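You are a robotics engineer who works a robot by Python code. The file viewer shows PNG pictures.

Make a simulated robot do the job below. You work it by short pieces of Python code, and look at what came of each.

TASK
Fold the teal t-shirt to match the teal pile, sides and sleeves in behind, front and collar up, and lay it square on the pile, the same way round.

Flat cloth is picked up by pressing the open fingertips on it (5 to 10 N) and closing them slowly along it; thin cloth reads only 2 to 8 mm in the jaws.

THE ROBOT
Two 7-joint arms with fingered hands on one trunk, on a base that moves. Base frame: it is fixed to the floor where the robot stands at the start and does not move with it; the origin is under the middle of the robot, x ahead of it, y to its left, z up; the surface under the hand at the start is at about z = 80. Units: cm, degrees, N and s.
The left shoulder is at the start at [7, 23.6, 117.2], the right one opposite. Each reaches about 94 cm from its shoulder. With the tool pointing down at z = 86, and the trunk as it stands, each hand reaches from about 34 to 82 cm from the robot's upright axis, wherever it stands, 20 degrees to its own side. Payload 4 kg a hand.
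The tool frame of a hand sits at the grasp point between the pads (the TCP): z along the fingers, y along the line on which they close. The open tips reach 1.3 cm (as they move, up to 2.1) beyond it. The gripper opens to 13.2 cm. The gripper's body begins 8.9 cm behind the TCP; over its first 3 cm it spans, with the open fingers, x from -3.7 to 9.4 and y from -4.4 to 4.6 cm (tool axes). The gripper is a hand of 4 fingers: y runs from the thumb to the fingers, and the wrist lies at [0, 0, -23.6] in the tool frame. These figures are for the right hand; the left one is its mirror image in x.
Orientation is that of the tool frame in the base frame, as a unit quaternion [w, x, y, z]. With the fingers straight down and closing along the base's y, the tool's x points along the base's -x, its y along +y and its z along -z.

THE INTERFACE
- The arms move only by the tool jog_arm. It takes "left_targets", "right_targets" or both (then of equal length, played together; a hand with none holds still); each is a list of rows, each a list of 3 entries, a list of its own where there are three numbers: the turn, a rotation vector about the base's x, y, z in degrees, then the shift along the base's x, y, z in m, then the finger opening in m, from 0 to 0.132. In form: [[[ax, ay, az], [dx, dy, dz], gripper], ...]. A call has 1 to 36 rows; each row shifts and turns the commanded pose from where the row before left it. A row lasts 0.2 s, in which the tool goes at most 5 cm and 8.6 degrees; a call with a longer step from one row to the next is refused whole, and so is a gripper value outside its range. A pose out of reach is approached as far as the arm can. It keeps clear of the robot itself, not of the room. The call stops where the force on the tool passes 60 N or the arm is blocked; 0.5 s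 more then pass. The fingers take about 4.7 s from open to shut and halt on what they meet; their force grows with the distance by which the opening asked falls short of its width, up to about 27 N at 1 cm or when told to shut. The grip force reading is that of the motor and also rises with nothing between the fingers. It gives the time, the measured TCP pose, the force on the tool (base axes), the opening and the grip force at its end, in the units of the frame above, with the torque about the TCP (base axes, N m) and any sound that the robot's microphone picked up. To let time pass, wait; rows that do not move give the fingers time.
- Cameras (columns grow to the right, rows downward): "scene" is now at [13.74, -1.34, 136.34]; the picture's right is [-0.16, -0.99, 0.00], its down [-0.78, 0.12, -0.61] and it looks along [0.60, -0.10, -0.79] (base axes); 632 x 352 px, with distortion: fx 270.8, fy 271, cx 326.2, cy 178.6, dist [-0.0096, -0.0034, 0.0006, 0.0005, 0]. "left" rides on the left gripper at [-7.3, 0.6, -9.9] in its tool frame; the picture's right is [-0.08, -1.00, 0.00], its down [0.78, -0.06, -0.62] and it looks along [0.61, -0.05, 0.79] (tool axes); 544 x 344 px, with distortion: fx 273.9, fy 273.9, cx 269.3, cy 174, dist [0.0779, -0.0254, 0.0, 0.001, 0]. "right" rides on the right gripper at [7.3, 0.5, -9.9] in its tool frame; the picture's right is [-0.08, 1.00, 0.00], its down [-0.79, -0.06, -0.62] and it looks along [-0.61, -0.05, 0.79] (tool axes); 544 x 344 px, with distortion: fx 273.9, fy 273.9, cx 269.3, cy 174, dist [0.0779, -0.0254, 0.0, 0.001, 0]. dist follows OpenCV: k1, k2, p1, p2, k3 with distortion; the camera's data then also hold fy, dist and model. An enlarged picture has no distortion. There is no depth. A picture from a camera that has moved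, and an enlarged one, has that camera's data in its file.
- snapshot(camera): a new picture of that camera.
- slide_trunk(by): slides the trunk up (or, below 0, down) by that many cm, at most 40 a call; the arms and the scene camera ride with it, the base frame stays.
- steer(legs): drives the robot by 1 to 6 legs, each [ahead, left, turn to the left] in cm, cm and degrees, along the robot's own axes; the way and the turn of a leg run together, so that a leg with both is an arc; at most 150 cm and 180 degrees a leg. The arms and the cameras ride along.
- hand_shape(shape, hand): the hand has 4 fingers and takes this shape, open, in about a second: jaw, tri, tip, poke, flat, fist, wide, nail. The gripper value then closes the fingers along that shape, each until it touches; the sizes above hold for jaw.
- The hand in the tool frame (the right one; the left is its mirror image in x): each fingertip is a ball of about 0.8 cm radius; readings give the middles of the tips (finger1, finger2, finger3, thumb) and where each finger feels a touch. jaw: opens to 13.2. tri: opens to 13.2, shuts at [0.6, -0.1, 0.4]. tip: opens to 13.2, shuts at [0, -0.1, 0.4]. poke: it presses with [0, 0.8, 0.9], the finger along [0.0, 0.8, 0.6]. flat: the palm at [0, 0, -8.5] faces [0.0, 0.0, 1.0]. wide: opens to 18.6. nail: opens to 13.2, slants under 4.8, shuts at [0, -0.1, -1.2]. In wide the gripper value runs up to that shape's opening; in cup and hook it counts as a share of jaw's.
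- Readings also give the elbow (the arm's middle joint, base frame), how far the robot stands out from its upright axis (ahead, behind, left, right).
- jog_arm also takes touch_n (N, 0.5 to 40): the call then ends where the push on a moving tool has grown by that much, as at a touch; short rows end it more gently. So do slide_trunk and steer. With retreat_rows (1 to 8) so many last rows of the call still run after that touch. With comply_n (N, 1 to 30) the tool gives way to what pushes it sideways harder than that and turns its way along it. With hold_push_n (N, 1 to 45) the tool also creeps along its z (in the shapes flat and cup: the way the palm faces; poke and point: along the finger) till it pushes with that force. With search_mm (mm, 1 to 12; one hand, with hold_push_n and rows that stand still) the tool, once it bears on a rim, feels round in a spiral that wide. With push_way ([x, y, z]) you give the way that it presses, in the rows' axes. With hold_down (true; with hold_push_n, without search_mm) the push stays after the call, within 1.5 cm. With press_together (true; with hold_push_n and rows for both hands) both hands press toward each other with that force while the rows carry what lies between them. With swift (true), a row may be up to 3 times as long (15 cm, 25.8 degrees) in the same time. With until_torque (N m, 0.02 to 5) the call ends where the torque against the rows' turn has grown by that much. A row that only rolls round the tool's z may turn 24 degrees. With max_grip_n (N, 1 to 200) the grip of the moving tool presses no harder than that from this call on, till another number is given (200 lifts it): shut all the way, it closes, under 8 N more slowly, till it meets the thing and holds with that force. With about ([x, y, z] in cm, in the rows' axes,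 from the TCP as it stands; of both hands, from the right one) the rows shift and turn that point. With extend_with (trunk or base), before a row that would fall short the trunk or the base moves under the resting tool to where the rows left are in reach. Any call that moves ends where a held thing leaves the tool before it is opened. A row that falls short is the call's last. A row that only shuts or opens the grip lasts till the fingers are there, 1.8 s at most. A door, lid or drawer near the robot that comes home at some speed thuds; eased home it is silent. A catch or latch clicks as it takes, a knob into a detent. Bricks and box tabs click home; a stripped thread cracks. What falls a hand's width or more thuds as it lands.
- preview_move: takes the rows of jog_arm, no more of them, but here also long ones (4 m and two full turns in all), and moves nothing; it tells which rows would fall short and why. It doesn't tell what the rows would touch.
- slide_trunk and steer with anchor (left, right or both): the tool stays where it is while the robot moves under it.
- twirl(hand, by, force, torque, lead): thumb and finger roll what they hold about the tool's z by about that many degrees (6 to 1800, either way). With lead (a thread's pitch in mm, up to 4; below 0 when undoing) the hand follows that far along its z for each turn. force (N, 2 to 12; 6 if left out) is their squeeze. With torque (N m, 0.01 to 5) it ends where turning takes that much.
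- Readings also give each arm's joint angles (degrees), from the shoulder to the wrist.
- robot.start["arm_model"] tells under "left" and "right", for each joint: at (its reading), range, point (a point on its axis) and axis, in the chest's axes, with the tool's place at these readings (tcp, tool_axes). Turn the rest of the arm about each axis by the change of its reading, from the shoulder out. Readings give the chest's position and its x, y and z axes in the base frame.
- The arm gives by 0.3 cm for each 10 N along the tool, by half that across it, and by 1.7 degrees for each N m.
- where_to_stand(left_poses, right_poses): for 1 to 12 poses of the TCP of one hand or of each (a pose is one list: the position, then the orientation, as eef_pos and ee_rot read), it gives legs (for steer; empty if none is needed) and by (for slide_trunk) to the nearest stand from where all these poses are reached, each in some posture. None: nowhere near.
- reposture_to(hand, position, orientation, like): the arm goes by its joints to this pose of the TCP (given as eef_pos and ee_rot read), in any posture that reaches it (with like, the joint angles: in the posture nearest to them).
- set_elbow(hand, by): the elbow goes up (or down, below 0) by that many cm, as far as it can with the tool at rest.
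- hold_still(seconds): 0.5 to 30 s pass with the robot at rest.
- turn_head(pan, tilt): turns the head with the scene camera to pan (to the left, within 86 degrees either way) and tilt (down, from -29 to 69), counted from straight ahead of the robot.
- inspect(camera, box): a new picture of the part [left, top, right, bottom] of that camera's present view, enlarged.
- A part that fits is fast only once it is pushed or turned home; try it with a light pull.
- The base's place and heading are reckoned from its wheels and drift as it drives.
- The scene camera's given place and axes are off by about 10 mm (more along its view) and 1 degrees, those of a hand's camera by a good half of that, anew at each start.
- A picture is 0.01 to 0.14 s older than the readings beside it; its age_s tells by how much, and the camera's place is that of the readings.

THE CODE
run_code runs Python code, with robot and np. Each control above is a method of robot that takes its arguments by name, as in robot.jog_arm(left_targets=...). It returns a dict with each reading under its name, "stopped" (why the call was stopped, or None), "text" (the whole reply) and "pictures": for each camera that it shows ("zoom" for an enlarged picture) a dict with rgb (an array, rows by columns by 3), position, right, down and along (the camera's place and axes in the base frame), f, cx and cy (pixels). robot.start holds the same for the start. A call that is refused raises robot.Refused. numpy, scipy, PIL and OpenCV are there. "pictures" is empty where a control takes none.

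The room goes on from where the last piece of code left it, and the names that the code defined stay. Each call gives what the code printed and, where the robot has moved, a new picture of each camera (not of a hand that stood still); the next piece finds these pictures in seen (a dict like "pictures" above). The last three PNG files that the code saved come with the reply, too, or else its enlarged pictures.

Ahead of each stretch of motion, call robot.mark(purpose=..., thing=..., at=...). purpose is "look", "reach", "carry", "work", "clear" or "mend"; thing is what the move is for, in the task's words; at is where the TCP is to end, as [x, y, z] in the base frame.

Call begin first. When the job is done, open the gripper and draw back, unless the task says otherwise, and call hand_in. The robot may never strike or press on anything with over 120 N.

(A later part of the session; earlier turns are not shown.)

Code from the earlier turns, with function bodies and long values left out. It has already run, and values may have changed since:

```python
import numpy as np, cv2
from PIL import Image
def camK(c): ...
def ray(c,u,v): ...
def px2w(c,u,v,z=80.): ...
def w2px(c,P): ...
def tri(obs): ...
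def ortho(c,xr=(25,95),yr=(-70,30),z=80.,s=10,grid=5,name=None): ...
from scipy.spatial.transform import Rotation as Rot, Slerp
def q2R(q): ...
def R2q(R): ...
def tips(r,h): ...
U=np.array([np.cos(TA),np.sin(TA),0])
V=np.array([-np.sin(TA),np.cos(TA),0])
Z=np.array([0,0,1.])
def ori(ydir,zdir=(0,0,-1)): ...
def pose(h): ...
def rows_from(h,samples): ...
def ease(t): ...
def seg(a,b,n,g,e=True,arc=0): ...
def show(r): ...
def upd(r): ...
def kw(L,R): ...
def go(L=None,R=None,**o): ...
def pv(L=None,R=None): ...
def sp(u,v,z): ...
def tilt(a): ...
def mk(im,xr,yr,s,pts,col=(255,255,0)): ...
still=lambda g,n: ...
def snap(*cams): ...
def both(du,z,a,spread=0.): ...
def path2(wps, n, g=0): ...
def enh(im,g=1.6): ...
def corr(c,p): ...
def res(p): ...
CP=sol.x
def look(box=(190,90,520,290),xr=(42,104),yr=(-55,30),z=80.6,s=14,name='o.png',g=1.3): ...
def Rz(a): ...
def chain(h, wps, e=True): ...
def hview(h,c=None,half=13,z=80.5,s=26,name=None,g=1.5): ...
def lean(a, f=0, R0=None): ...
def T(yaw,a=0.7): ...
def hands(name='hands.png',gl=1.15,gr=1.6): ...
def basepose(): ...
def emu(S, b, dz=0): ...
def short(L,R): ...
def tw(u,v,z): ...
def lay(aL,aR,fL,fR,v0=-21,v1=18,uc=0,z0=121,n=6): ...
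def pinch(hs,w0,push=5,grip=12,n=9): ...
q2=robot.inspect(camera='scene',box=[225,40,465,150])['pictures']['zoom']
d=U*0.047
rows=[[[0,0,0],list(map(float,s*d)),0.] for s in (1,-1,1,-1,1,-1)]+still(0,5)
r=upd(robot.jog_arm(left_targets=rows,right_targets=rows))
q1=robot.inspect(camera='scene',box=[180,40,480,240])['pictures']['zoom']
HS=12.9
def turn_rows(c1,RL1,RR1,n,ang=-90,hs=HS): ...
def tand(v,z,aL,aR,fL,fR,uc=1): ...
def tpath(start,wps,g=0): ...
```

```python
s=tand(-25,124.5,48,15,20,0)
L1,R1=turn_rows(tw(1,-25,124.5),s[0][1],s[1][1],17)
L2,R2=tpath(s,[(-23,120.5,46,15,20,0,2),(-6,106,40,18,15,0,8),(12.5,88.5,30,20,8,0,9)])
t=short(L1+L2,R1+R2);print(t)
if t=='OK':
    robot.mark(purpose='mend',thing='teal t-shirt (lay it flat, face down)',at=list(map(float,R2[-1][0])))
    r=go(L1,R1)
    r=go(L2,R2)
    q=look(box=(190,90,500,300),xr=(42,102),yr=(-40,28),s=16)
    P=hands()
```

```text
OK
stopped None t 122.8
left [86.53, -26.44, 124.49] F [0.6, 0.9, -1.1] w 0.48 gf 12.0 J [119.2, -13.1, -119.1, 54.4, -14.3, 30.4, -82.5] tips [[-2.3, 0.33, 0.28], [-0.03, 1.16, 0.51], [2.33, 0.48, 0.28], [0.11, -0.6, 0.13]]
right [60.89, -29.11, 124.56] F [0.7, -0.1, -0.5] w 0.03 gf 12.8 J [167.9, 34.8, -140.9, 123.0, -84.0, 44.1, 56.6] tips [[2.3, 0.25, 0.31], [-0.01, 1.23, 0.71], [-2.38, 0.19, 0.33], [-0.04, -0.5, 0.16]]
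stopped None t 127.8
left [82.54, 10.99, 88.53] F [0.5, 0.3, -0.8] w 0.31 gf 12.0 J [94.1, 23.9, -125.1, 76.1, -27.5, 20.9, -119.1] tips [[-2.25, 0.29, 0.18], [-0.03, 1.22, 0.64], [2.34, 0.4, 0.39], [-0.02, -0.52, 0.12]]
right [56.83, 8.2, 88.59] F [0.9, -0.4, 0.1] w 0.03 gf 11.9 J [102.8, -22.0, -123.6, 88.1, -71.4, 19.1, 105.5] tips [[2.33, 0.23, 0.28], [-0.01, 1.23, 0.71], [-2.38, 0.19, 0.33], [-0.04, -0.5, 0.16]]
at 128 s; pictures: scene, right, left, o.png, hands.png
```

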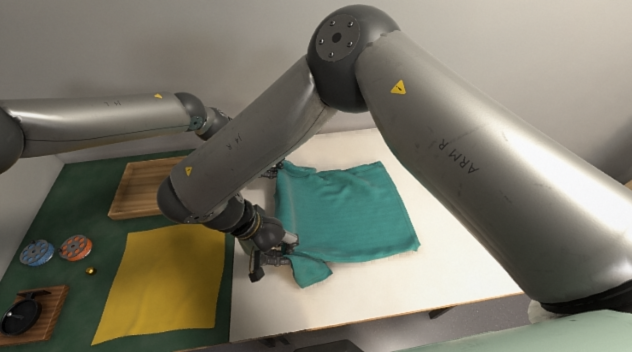

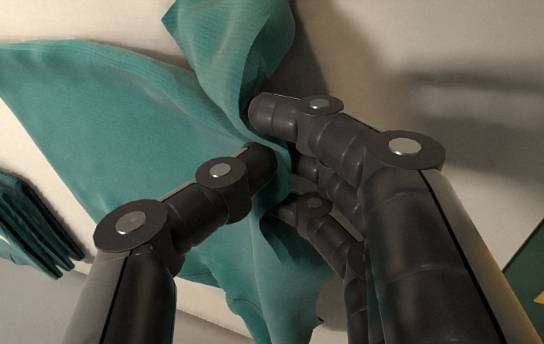

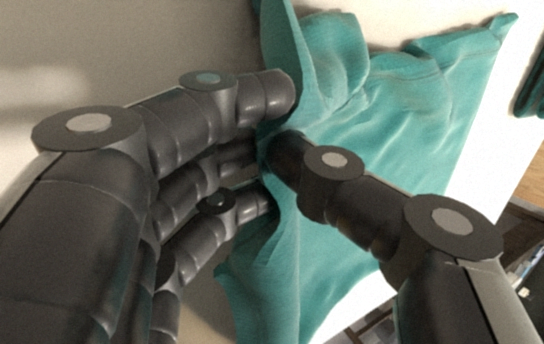

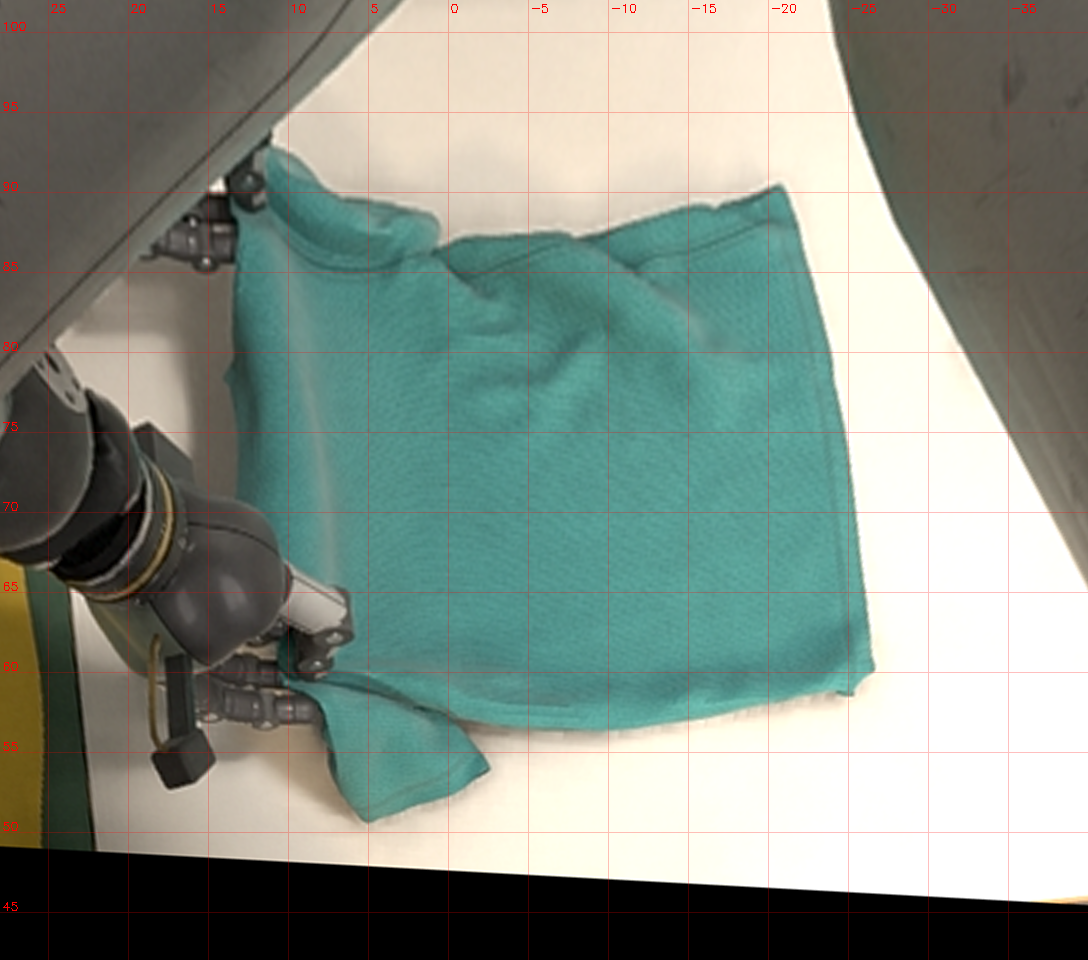

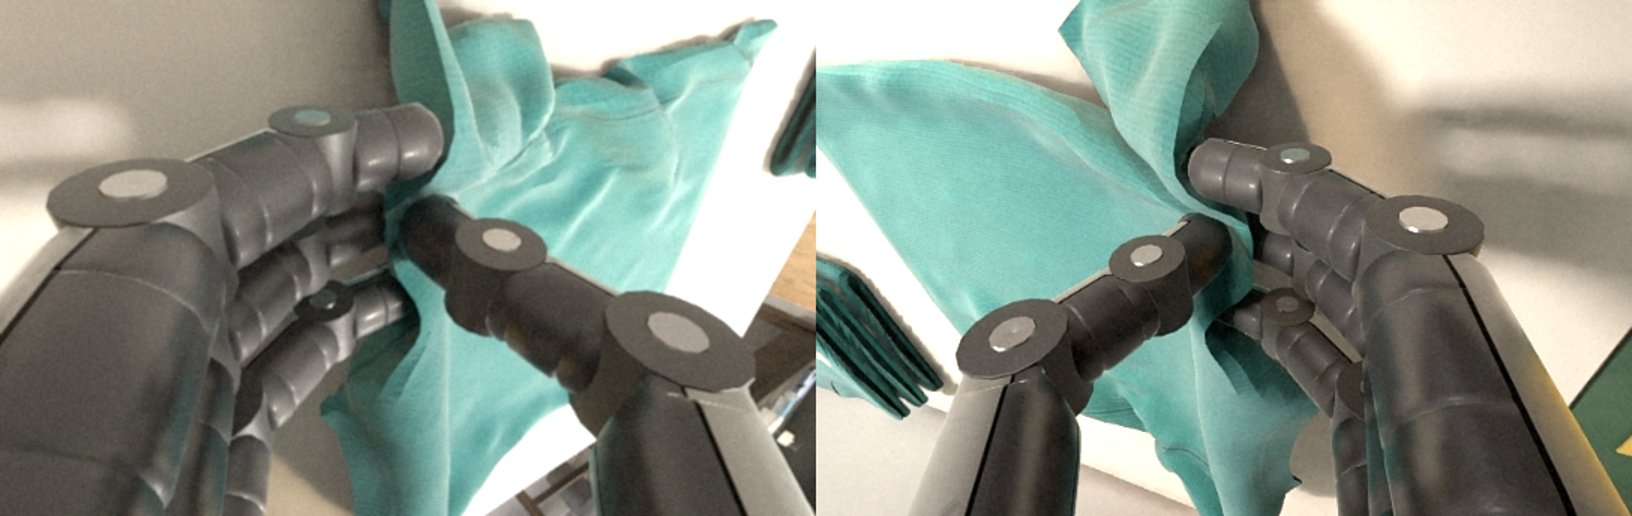

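```python
L2,R2=tpath((pose('left'),pose('right')),[(11.5,86.5,30,20,8,0,2),(10,83.3,30,20,8,0,3),(11.5,82.5,30,18,8,0,2),(16,82.5,30,12,8,0,4)])
t=short(L2,R2);print(t)
if t=='OK':
    r=go(L2,R2)
    q=look(box=(190,90,500,300),xr=(42,102),yr=(-40,28),s=16)
    P=hands()
```

```text
OK
stopped None t 130.9
left [81.98, 14.34, 82.58] F [1.0, 0.5, -0.6] w 0.31 gf 12.2 J [86.8, 25.8, -124.6, 71.0, -25.3, 20.8, -125.8] tips [[-2.25, 0.29, 0.18], [-0.03, 1.22, 0.64], [2.34, 0.4, 0.39], [-0.02, -0.52, 0.12]]
right [56.44, 11.57, 82.49] F [0.6, -0.4, 0.2] w 0.03 gf 11.3 J [91.3, -19.9, -122.4, 82.3, -69.4, 7.7, 101.9] tips [[2.33, 0.23, 0.28], [-0.01, 1.23, 0.71], [-2.38, 0.19, 0.33], [0.04, -0.36, 0.19]]
at 131 s; pictures: scene, right, left, o.png, hands.png
```

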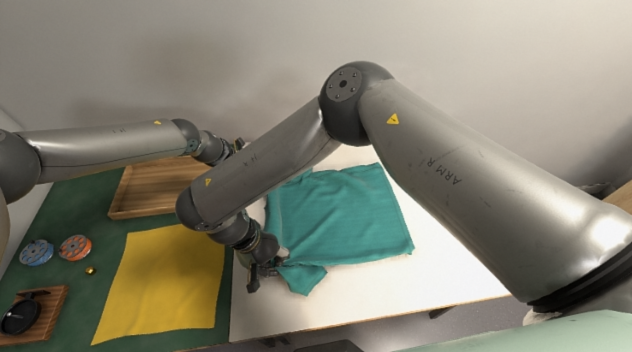

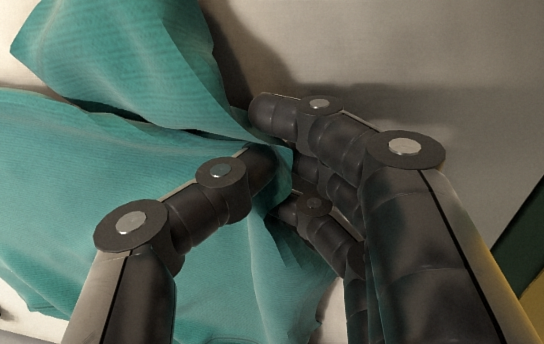

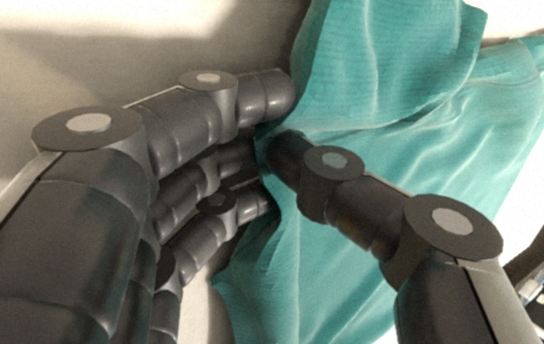

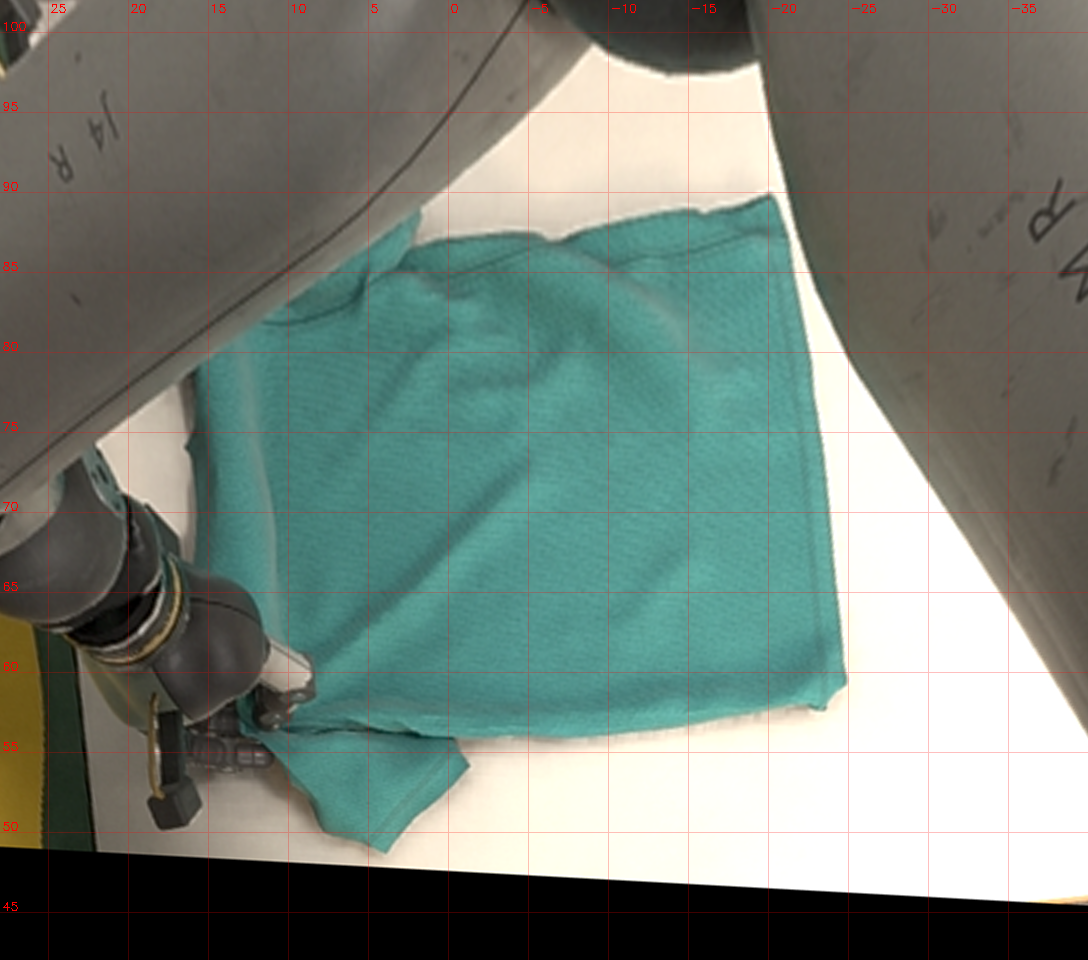

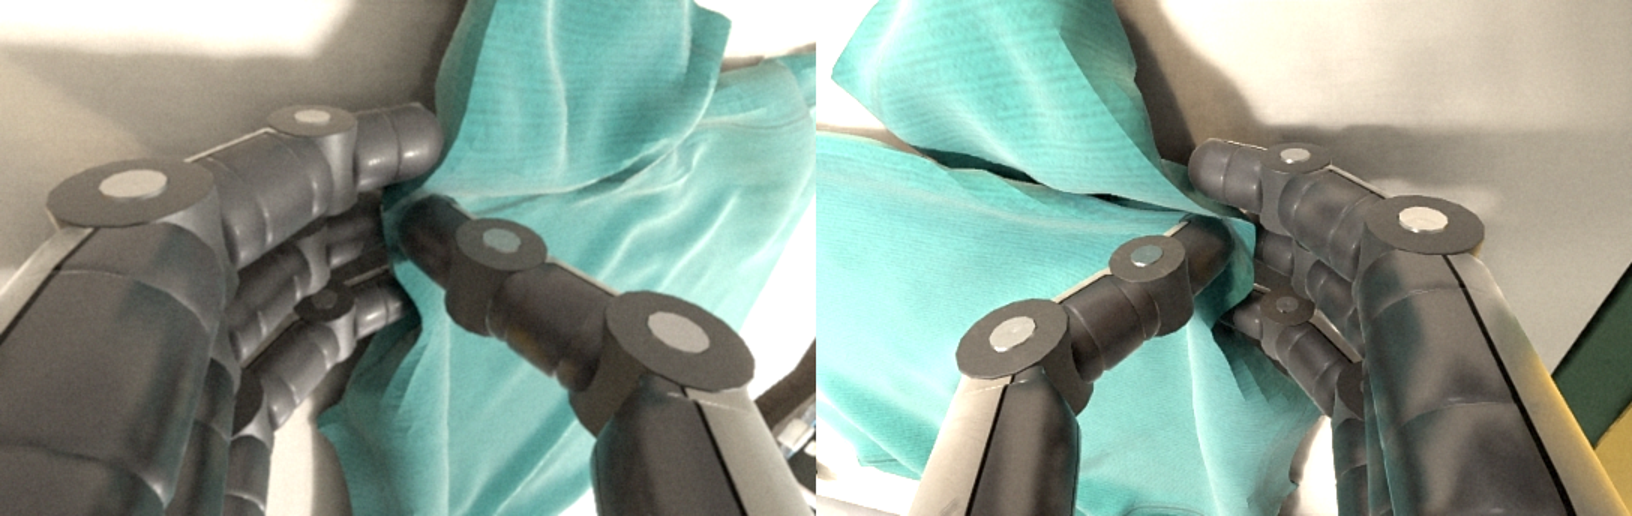

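```python
robot.mark(purpose='clear',thing='teal t-shirt',at=[76.,-20.,93.])
pl,Rl=pose('left');pr,Rr=pose('right')
SL=chain('left',[(pl+V*.8+Z*.6,Rl,7,4),(pl+V*2.5+Z*2,lean(25,8),7,5),(pl+V*4+Z*8,lean(15,8),7,3),([82,8,94],T(0,10),4,13)],e=False)
SR=chain('right',[(pr+V*.5+Z*.3,Rr,7,4),(pr+V*1.5+Z*1.2,lean(8,0),7,5),(pr+V*2+Z*8,lean(0,0),7,3),([78,-22,94],T(0,10),4,13)],e=False)
t=short(SL,SR);print(t)
if t=='OK':
    r=go(SL,SR)
    q=look(box=(190,90,500,300),xr=(42,102),yr=(-40,28),s=16)
```

```text
OK
stopped None t 136.7
left [81.99, 8.04, 93.91] F [0.3, -0.1, -0.3] w 3.88 gf 0.1 J [95.3, 6.1, -108.0, 68.3, -71.4, 2.1, -26.3] tips [[-2.23, 2.84, 0.62], [0.02, 2.79, 0.5], [2.32, 2.78, 0.63], [0.08, -2.99, 0.34]]
right [78.11, -22.22, 93.95] F [-0.1, 0.1, 0.3] w 4.01 gf 0.1 J [108.4, 43.9, -124.5, 102.1, -60.6, -0.1, -33.9] tips [[2.32, 2.86, 0.45], [0.03, 2.84, 0.5], [-2.31, 2.88, 0.43], [-0.09, -2.92, 0.48]]
at 137 s; pictures: scene, right, left, o.png
```

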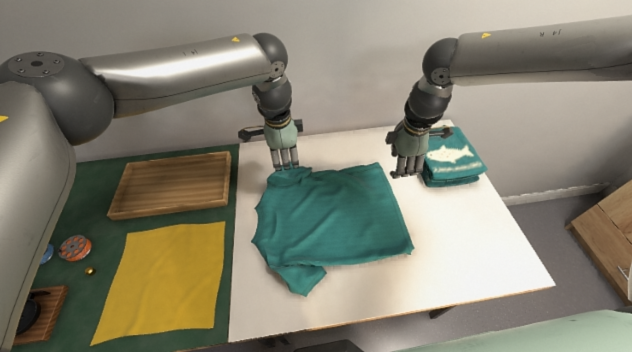

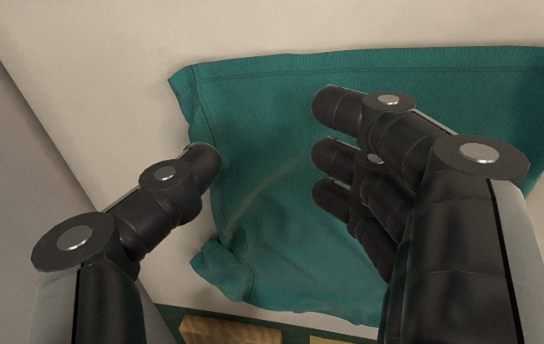

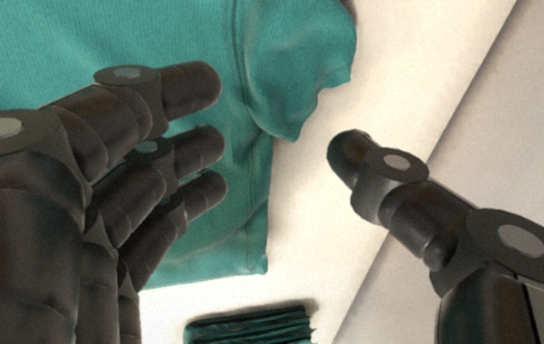

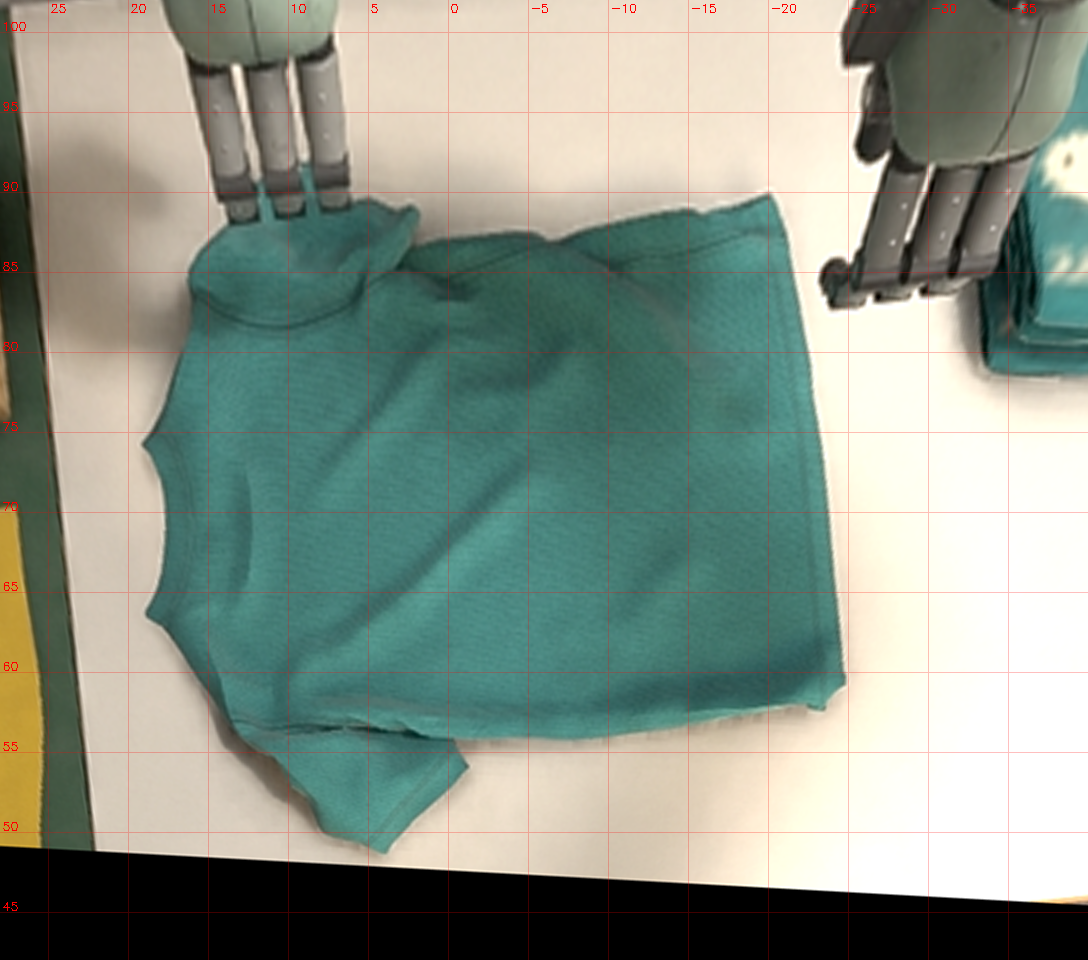

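```python
cl=seen['left'];cr=seen['right']
q1=robot.inspect(camera='left',box=[200,0,400,160])['pictures']['zoom']
q2=robot.inspect(camera='right',box=[160,190,330,330])['pictures']['zoom']
q3=robot.inspect(camera='scene',box=[255,150,335,200])['pictures']['zoom']
Image.fromarray(np.hstack([enh(q1['rgb'],1.1),enh(q2['rgb'],1.8),enh(q3['rgb'],1.6)[:q1['rgb'].shape[0]]])).save('a.png')
print('sleeve pts',tri([(cl,295,142),(cr,191,262)]))
i1=ortho(dict(cl,rgb=enh(cl['rgb'],1.1)),xr=(75,100),yr=(-5,20),z=81.5,s=24);i2=ortho(dict(cr,rgb=enh(cr['rgb'],1.7)),xr=(75,100),yr=(-28,-3),z=80.6,s=24)
Image.fromarray(np.hstack([i1,i2])).save('h.png')
for b in [(18.3,-1.1,5.9),(23,-4,5.9),(26,-7,5.9)]:
  for dz in (0,-8,-14):
    print(b,dz,short(emu([([91.5,8,88],T(0,3),3),([91.5,8,82],T(0,0),3)],b,dz),emu([([88.7,-17.3,88],T(0,3),3),([88.7,-17.3,81.6],T(0,0),3)],b,dz)))
```

```text
sleeve pts (array([88.43549467,  3.04976281, 83.71388516]), [np.float64(1.3482064749007037), np.float64(1.348206474900713)])
(18.3, -1.1, 5.9) 0 left: row 1, 2 (row 1: joint 3 at its end; short by 3.2 cm and 2.0 degrees
(18.3, -1.1, 5.9) -8 left: row 1, 2 (row 1: joint 3 at its end; short by 2.3 cm and 2.0 degrees
(18.3, -1.1, 5.9) -14 left: row 1, 2 (row 1: joint 3 at its end; short by 2.7 cm and 2.0 degrees
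(23, -4, 5.9) 0 left: row 2 (row 2: joint 3 at its end; short by 2.7 cm and 1.0 degrees
(23, -4, 5.9) -8 OK
(23, -4, 5.9) -14 OK
(26, -7, 5.9) 0 OK
(26, -7, 5.9) -8 OK
(26, -7, 5.9) -14 OK
at 137 s; pictures: scene, a.png, h.png
```

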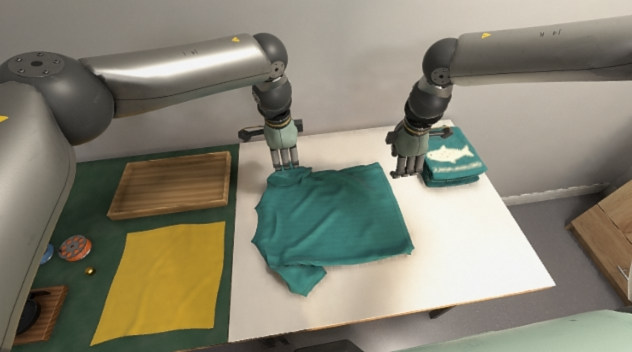

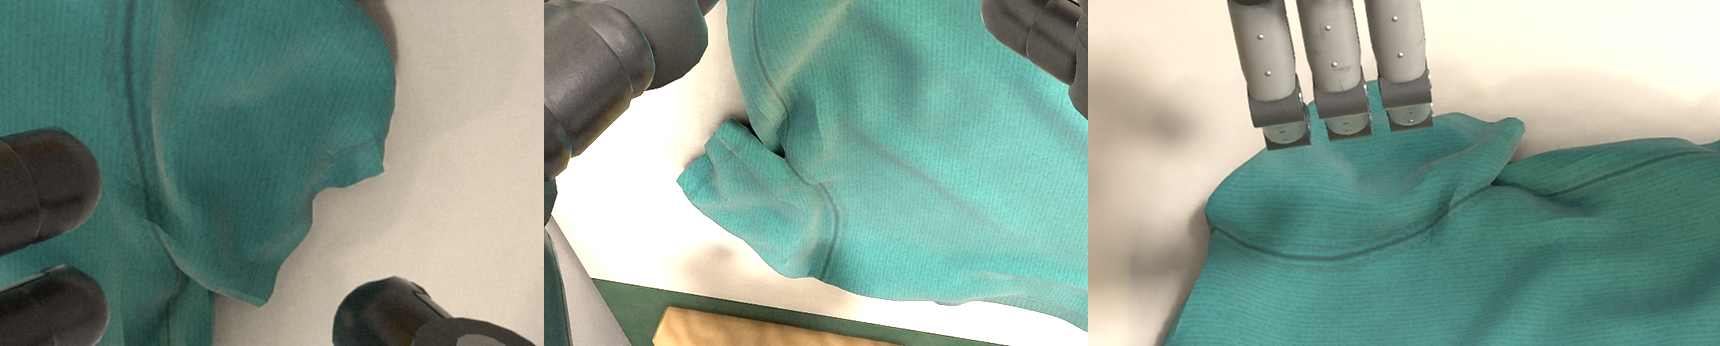

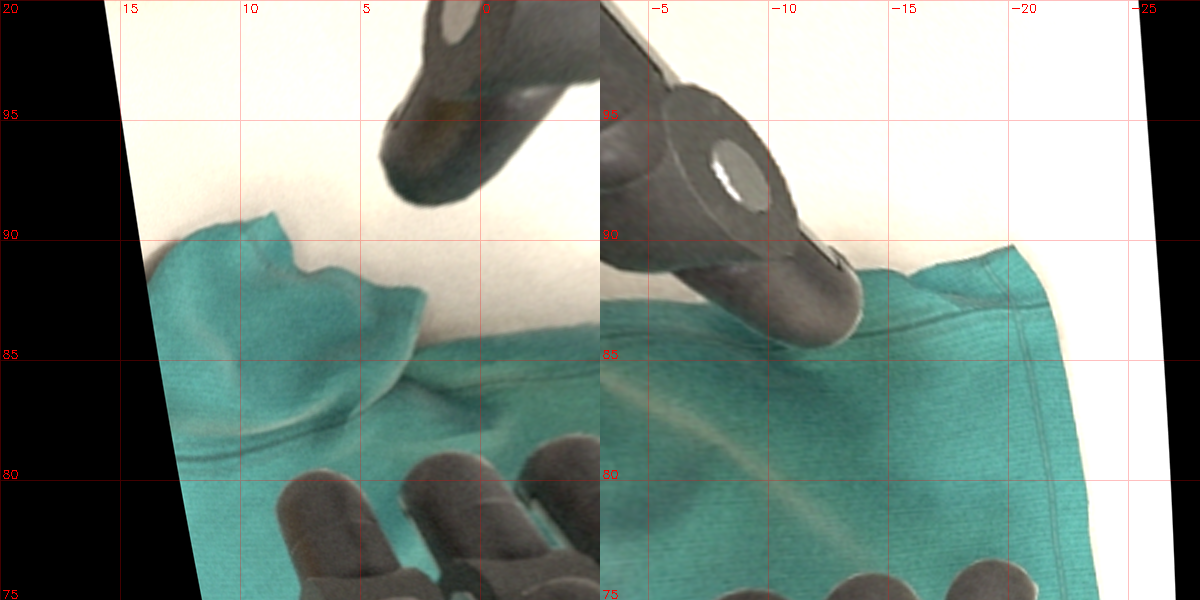

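```python
robot.mark(purpose='reach',thing='teal t-shirt (far sleeve and far hem corner)',at=[88.2,-17.2,81.7])
r=upd(robot.steer(legs=[[4.8,-3.9,0]]));show(r);print(r['robot x, y, heading'])
r=upd(robot.slide_trunk(by=-5));show(r)
SL=chain('left',[([89.3,9.5,86.5],T(0),4,4)]);SR=chain('right',[([88.2,-17.2,85.5],T(2),3.4,4)])
t=short(SL+[([89.3,9.5,81.6],T(0),4)],SR+[([88.2,-17.2,81.6],T(2),4)]);print(t)
if t=='OK':
    r=go(SL,SR)
    Image.fromarray(np.hstack([hview('left',g=1.1,z=81.2),hview('right')])).save('h.png')
```

```text
stopped None t 138.2
left [87.26, 4.34, 93.86] F [0.2, -0.2, -0.5] w 3.88 gf 0.1 J [95.3, 6.1, -108.0, 68.5, -71.4, 2.0, -26.3] tips [[-2.23, 2.84, 0.62], [0.02, 2.79, 0.5], [2.32, 2.78, 0.63], [0.08, -2.99, 0.34]]
right [83.36, -25.86, 93.87] F [-0.2, -0.7, 0.2] w 4.01 gf 0.0 J [108.4, 43.8, -124.4, 102.1, -60.7, -0.2, -33.7] tips [[2.32, 2.86, 0.45], [0.03, 2.84, 0.5], [-2.31, 2.88, 0.43], [-0.09, -2.92, 0.48]]
[23.31, -4.56, 5.5]
stopped None t 139.5
left [87.08, 4.43, 89.0] F [0.7, 0.0, -0.4] w 3.88 gf 0.1 J [95.3, 6.1, -108.0, 68.3, -71.4, 2.0, -26.3] tips [[-2.23, 2.84, 0.62], [0.02, 2.79, 0.5], [2.32, 2.78, 0.63], [0.08, -2.99, 0.34]]
right [83.24, -25.75, 89.05] F [-0.1, -0.3, 0.2] w 4.01 gf 0.2 J [108.2, 43.9, -124.1, 102.0, -60.8, -0.2, -33.9] tips [[2.32, 2.86, 0.45], [0.03, 2.84, 0.5], [-2.31, 2.88, 0.43], [-0.09, -2.92, 0.48]]
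OK
stopped None t 141.3
left [89.37, 9.66, 86.34] F [0.1, -0.2, -0.9] w 3.88 gf 0.0 J [92.0, 1.2, -114.0, 45.0, -73.1, 17.5, -43.5] tips [[-2.23, 2.84, 0.62], [0.02, 2.79, 0.5], [2.32, 2.78, 0.63], [0.08, -2.99, 0.34]]
right [88.22, -17.15, 85.43] F [0.1, -0.3, 0.2] w 3.43 gf 0.1 J [99.1, 21.7, -122.6, 72.9, -63.5, 15.7, -39.7] tips [[2.32, 2.54, 0.53], [0.06, 2.51, 0.52], [-2.27, 2.52, 0.44], [0.07, -2.74, 0.36]]
at 141 s; pictures: scene, right, left, h.png
```

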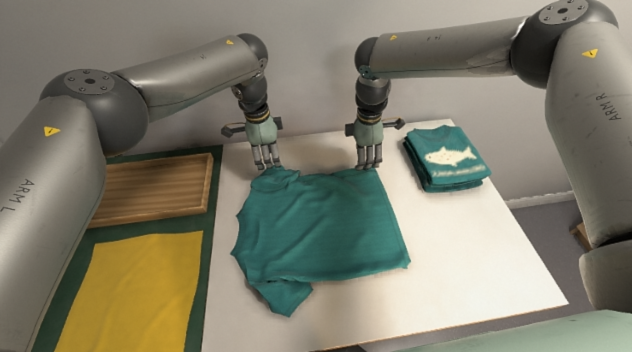

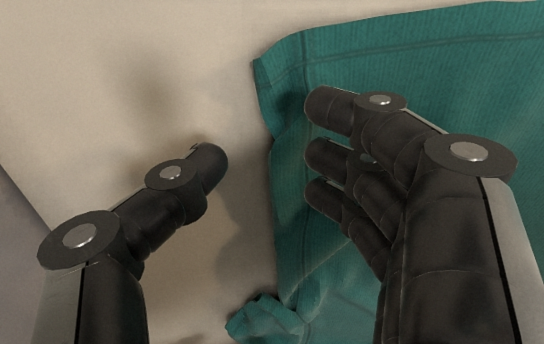

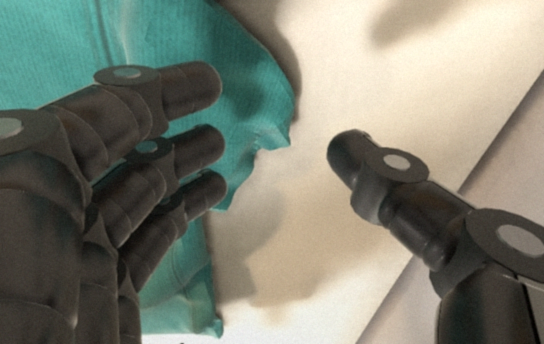

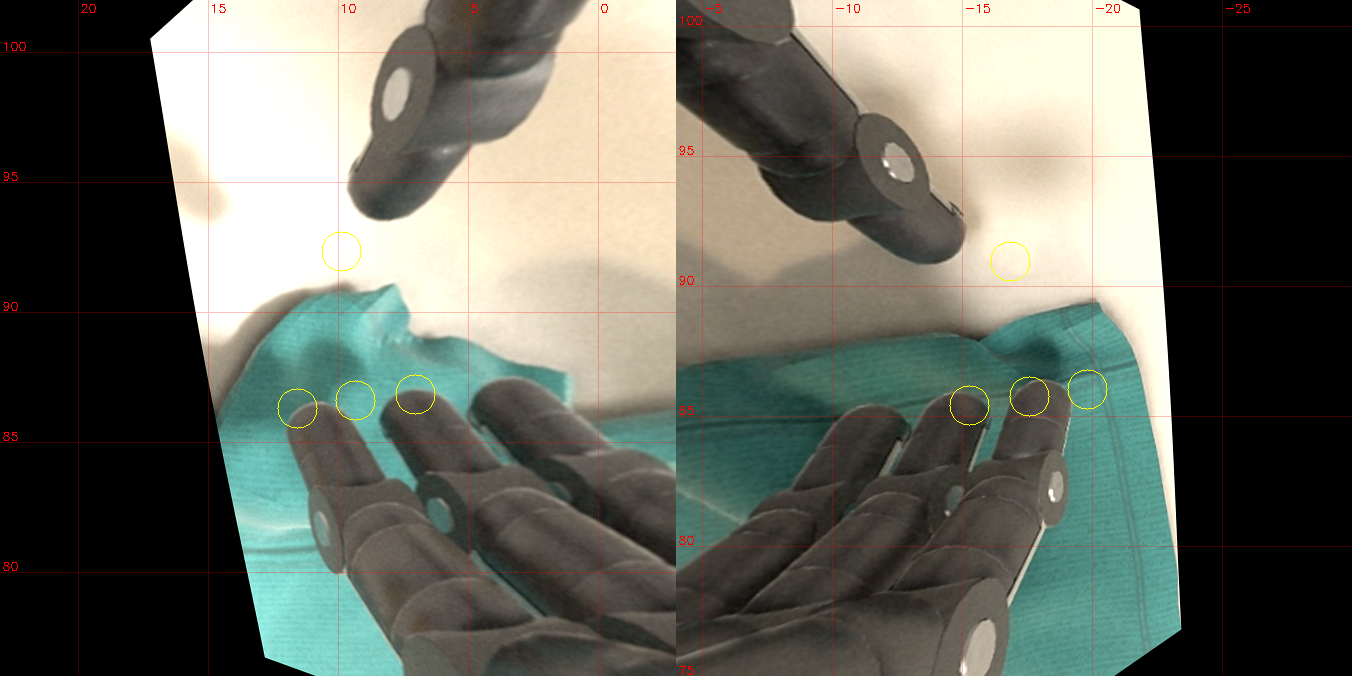

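```python
SL=chain('left',[([89.3,9.7,81.9],T(0,0),3.6,4)]);SR=chain('right',[([87.4,-17.7,81.95],T(2,0),3.6,4)])
r=go(SL,SR)
r=pinch(['left','right'],3.6,n=10)
P=hands()
q=look(box=(200,120,470,330),xr=(42,102),yr=(-40,28),s=16)
```

```text
stopped None t 143.0
left [89.36, 9.65, 81.98] F [0.6, -0.2, -0.5] w 3.64 gf 0.0 J [87.3, -2.1, -117.1, 37.8, -70.3, 19.1, -45.8] tips [[-2.3, 2.6, 0.59], [-0.06, 2.79, 0.6], [2.27, 2.61, 0.5], [-0.01, -2.67, 0.3]]
right [87.42, -17.7, 81.9] F [0.0, -0.1, 0.4] w 3.57 gf 0.0 J [95.6, 21.5, -123.4, 71.7, -61.6, 14.0, -40.1] tips [[2.28, 2.55, 0.5], [0.05, 2.6, 0.45], [-2.32, 2.63, 0.52], [0.01, -2.75, 0.33]]
[([89.3, 9.65, 81.64], [0.2, -1.1, 6.2], [-0.01, 0.27, 0.03]), ([87.36, -17.67, 81.67], [0.1, 0.2, 5.7], [0.02, 0.14, -0.03])]
stopped None t 150.0
left [89.3, 9.66, 81.52] F [0.8, 0.0, 6.6] w 0.37 gf 12.6 J [86.6, -3.2, -118.0, 35.6, -70.1, 20.0, -46.3] tips [[-2.34, 0.58, 0.32], [0.05, 1.15, 0.39], [2.33, 0.52, 0.29], [-0.02, -0.64, 0.15]]
right [87.37, -17.67, 81.52] F [-0.1, 0.1, 5.3] w 0.65 gf 11.7 J [95.0, 21.3, -123.4, 71.0, -61.3, 14.0, -40.3] tips [[2.24, 0.77, 0.38], [0.07, 1.2, 0.41], [-2.31, 0.7, 0.29], [-0.03, -0.69, 0.09]]
at 150 s; pictures: scene, right, left, hands.png, o.png
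```

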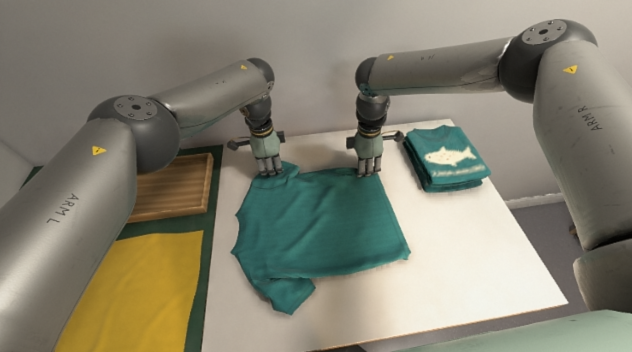

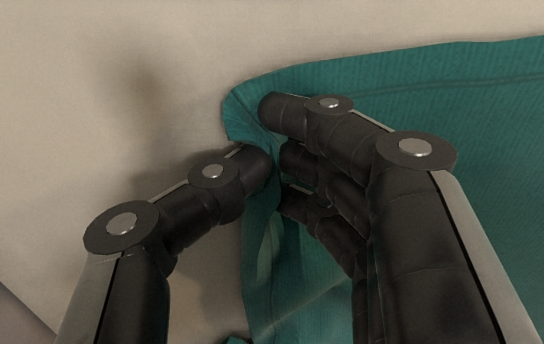

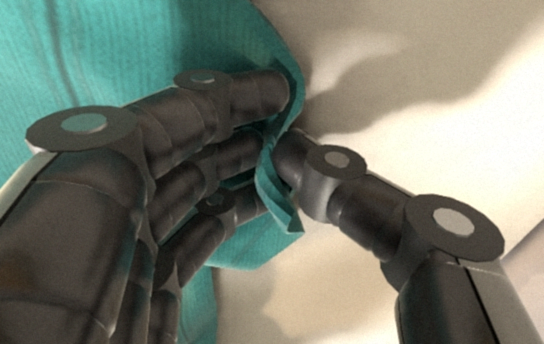

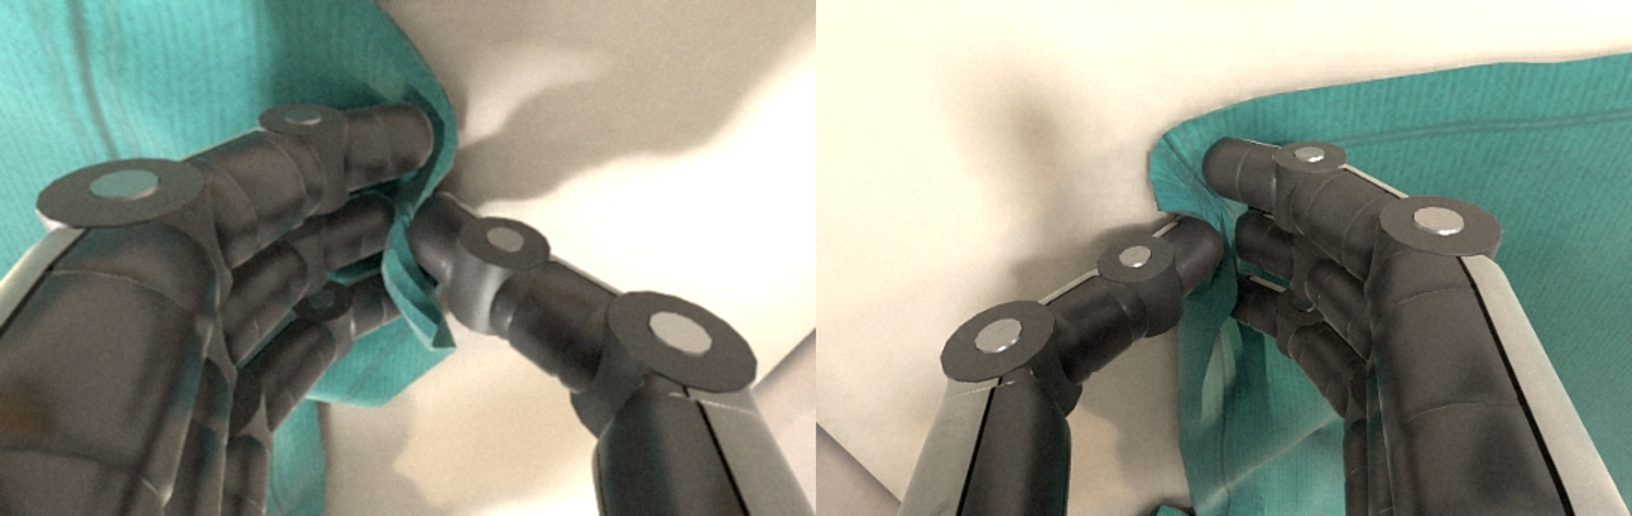

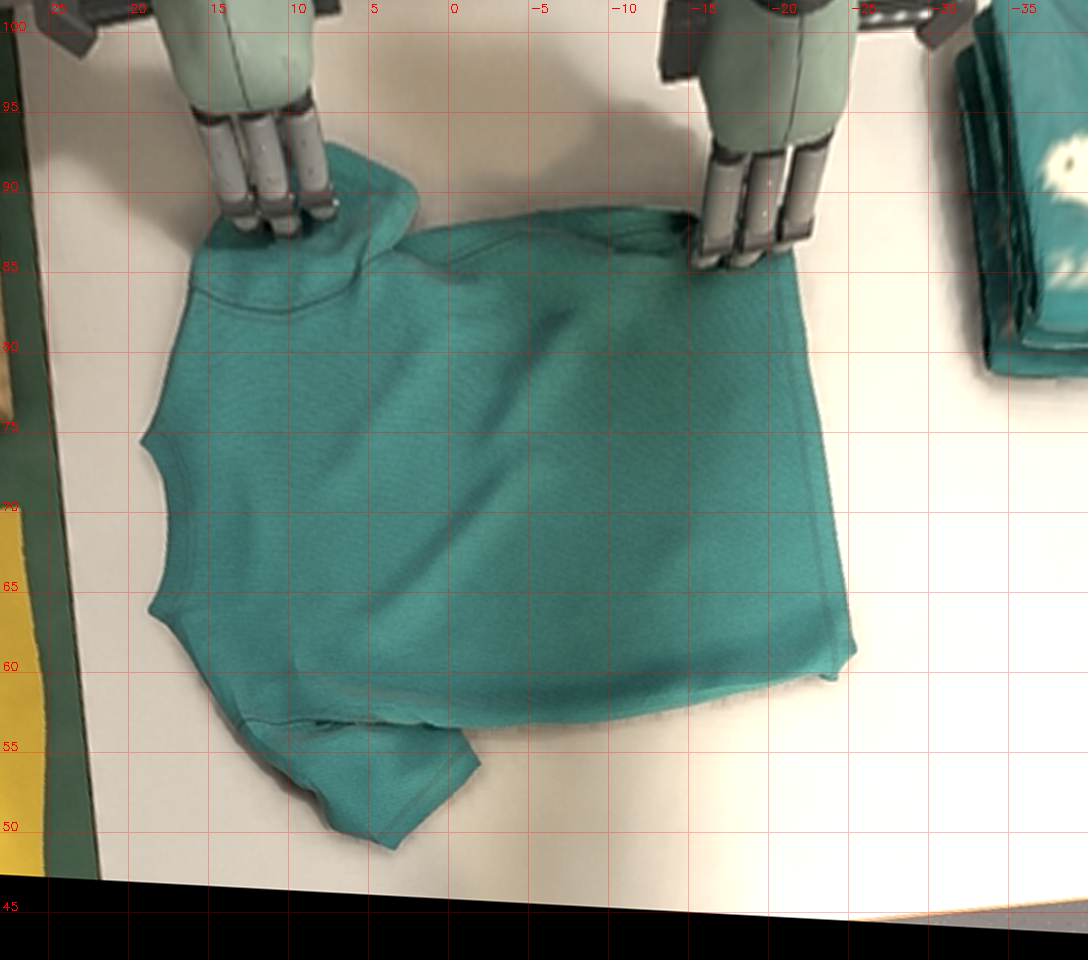

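```python
def frame(neck,hem):
    v=np.array([neck[0]-hem[0],neck[1]-hem[1],0.]);v/=np.linalg.norm(v);return np.array([hem[0],hem[1],0.]),np.array([v[1],-v[0],0]),v
O,Us,Vs=frame((69.1,18.9),(75.2,-22.7))
def arc(h,end,Rend,hgt,n,g=0):
    p0,R0=pose(h);sl=Slerp([0,1],Rot.concatenate([R0,Rend]));o=[];end=np.array(end,float)
    for i in range(1,n+1):
        t=min(1,ease(i/n));s=(1-np.cos(np.pi*t))/2
        o.append((p0+(end-p0)*s+Z*hgt*np.sin(np.pi*t),sl(t),g))
    return o
def uv(p): return np.round([(p-O)@Us,(p-O)@Vs],1)
pl,pr=pose('left')[0],pose('right')[0];print(uv(pl),uv(pr))
eL=O+Us*(-1.2)+Vs*(uv(pl)[1]+.3)+Z*83.6;eR=O+Us*4.8+Vs*(uv(pr)[1]-.3)+Z*83.4
SL=arc('left',eL,T(2,35),7.3,14);SR=arc('right',eR,T(2,35),3.4,14)
t=short(SL,SR);print(t)
if t=='OK':
    robot.mark(purpose='work',thing='teal t-shirt (fold the far side and sleeve in)',at=list(map(float,eR)))
    r=go(SL,SR)
    P=hands()
    q=look(box=(200,120,470,330),xr=(42,102),yr=(-40,28),s=16)
```

```text
[18.6 30. ] [12.8  3.2]
OK
stopped None t 154.0
left [69.64, 7.06, 83.26] F [0.8, 0.5, -0.4] w 0.31 gf 12.1 J [96.2, 7.6, -126.0, 122.0, -73.2, -44.5, 29.1] tips [[-2.22, 0.4, 0.31], [-0.03, 1.33, 0.53], [2.23, 0.43, 0.26], [-0.06, -0.51, 0.03]]
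right [79.53, -19.08, 83.23] F [0.1, -0.8, 0.4] w 0.65 gf 11.9 J [93.3, 46.1, -123.7, 120.6, -43.5, -45.1, -30.8] tips [[2.35, 0.46, 0.2], [0.07, 1.2, 0.41], [-2.29, 0.59, 0.32], [-0.03, -0.58, 0.11]]
at 154 s; pictures: scene, right, left, hands.png, o.png
```

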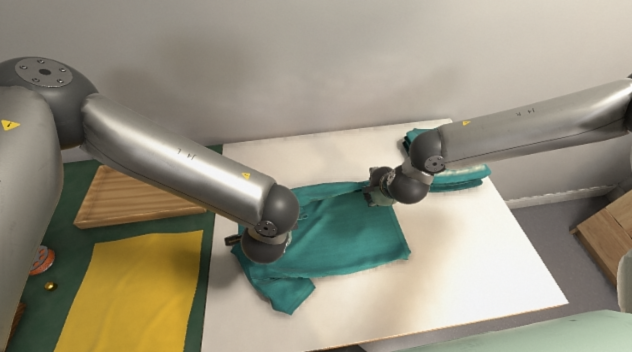

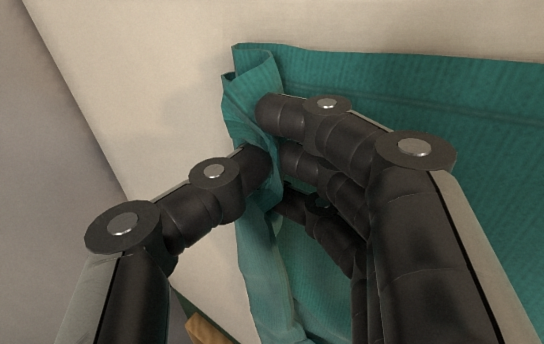

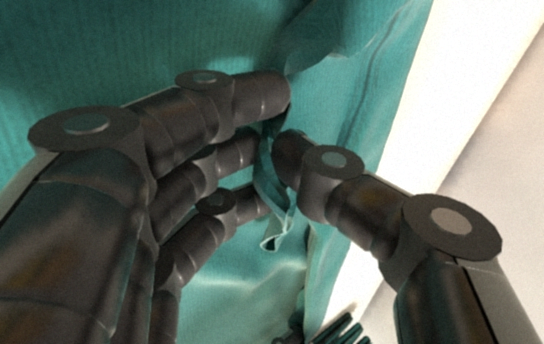

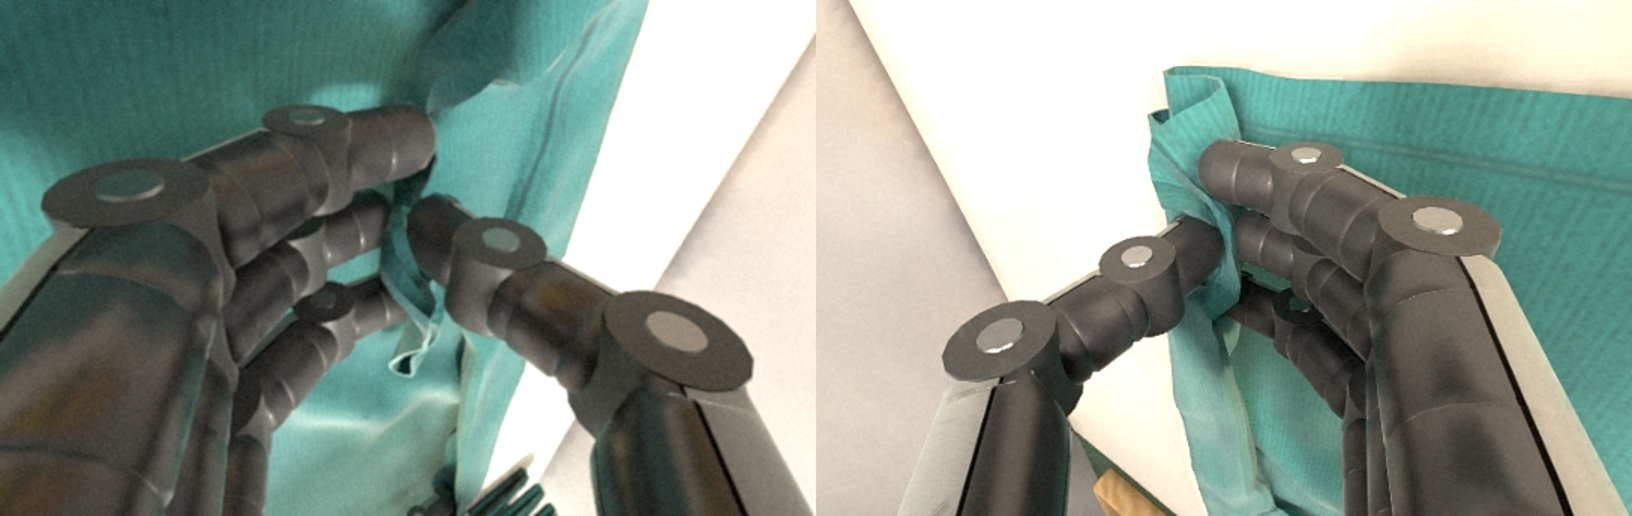

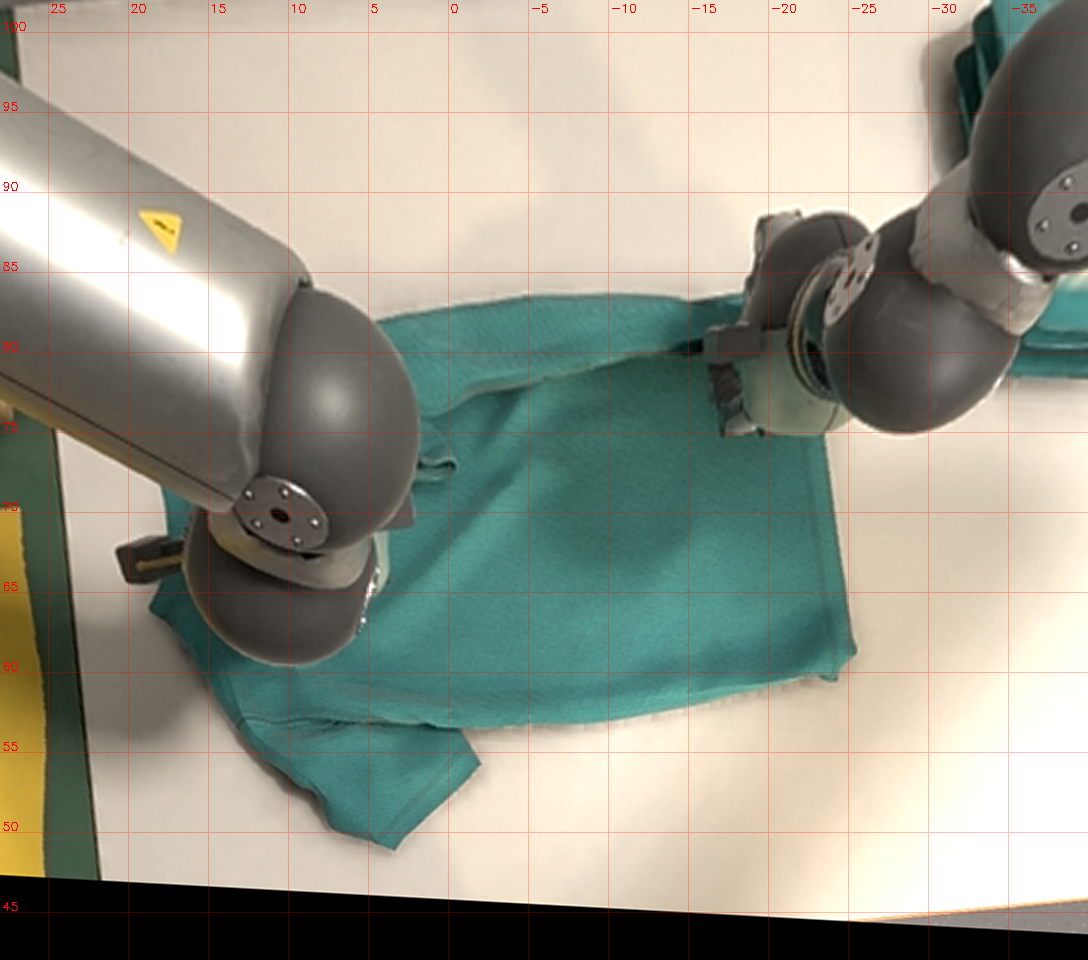

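```python
def lines(im,xr,yr,s,us=(-8.6,0,8.6)):
    for u_ in us:
        a_=O+Us*u_-Vs*5;b_=O+Us*u_+Vs*50
        f=lambda p:(int(round((yr[1]-p[1])*s)),int(round((xr[1]-p[0])*s)))
        cv2.line(im,f(a_),f(b_),(255,255,0),1)
    return im
def both_ortho(P,z=81.2,xr=(58,92),s=20):
    i1=lines(ortho(dict(P['left'],rgb=enh(P['left']['rgb'],1.1)),xr=xr,yr=(-12,22),z=z,s=s),xr,(-12,22),s)
    i2=lines(ortho(dict(P['right'],rgb=enh(P['right']['rgb'],1.6)),xr=xr,yr=(-28,6),z=z,s=s),xr,(-28,6),s)
    Image.fromarray(np.hstack([i1,i2])).save('h.png')
both_ortho(P)
```

```text
at 154 s; pictures: h.png
```

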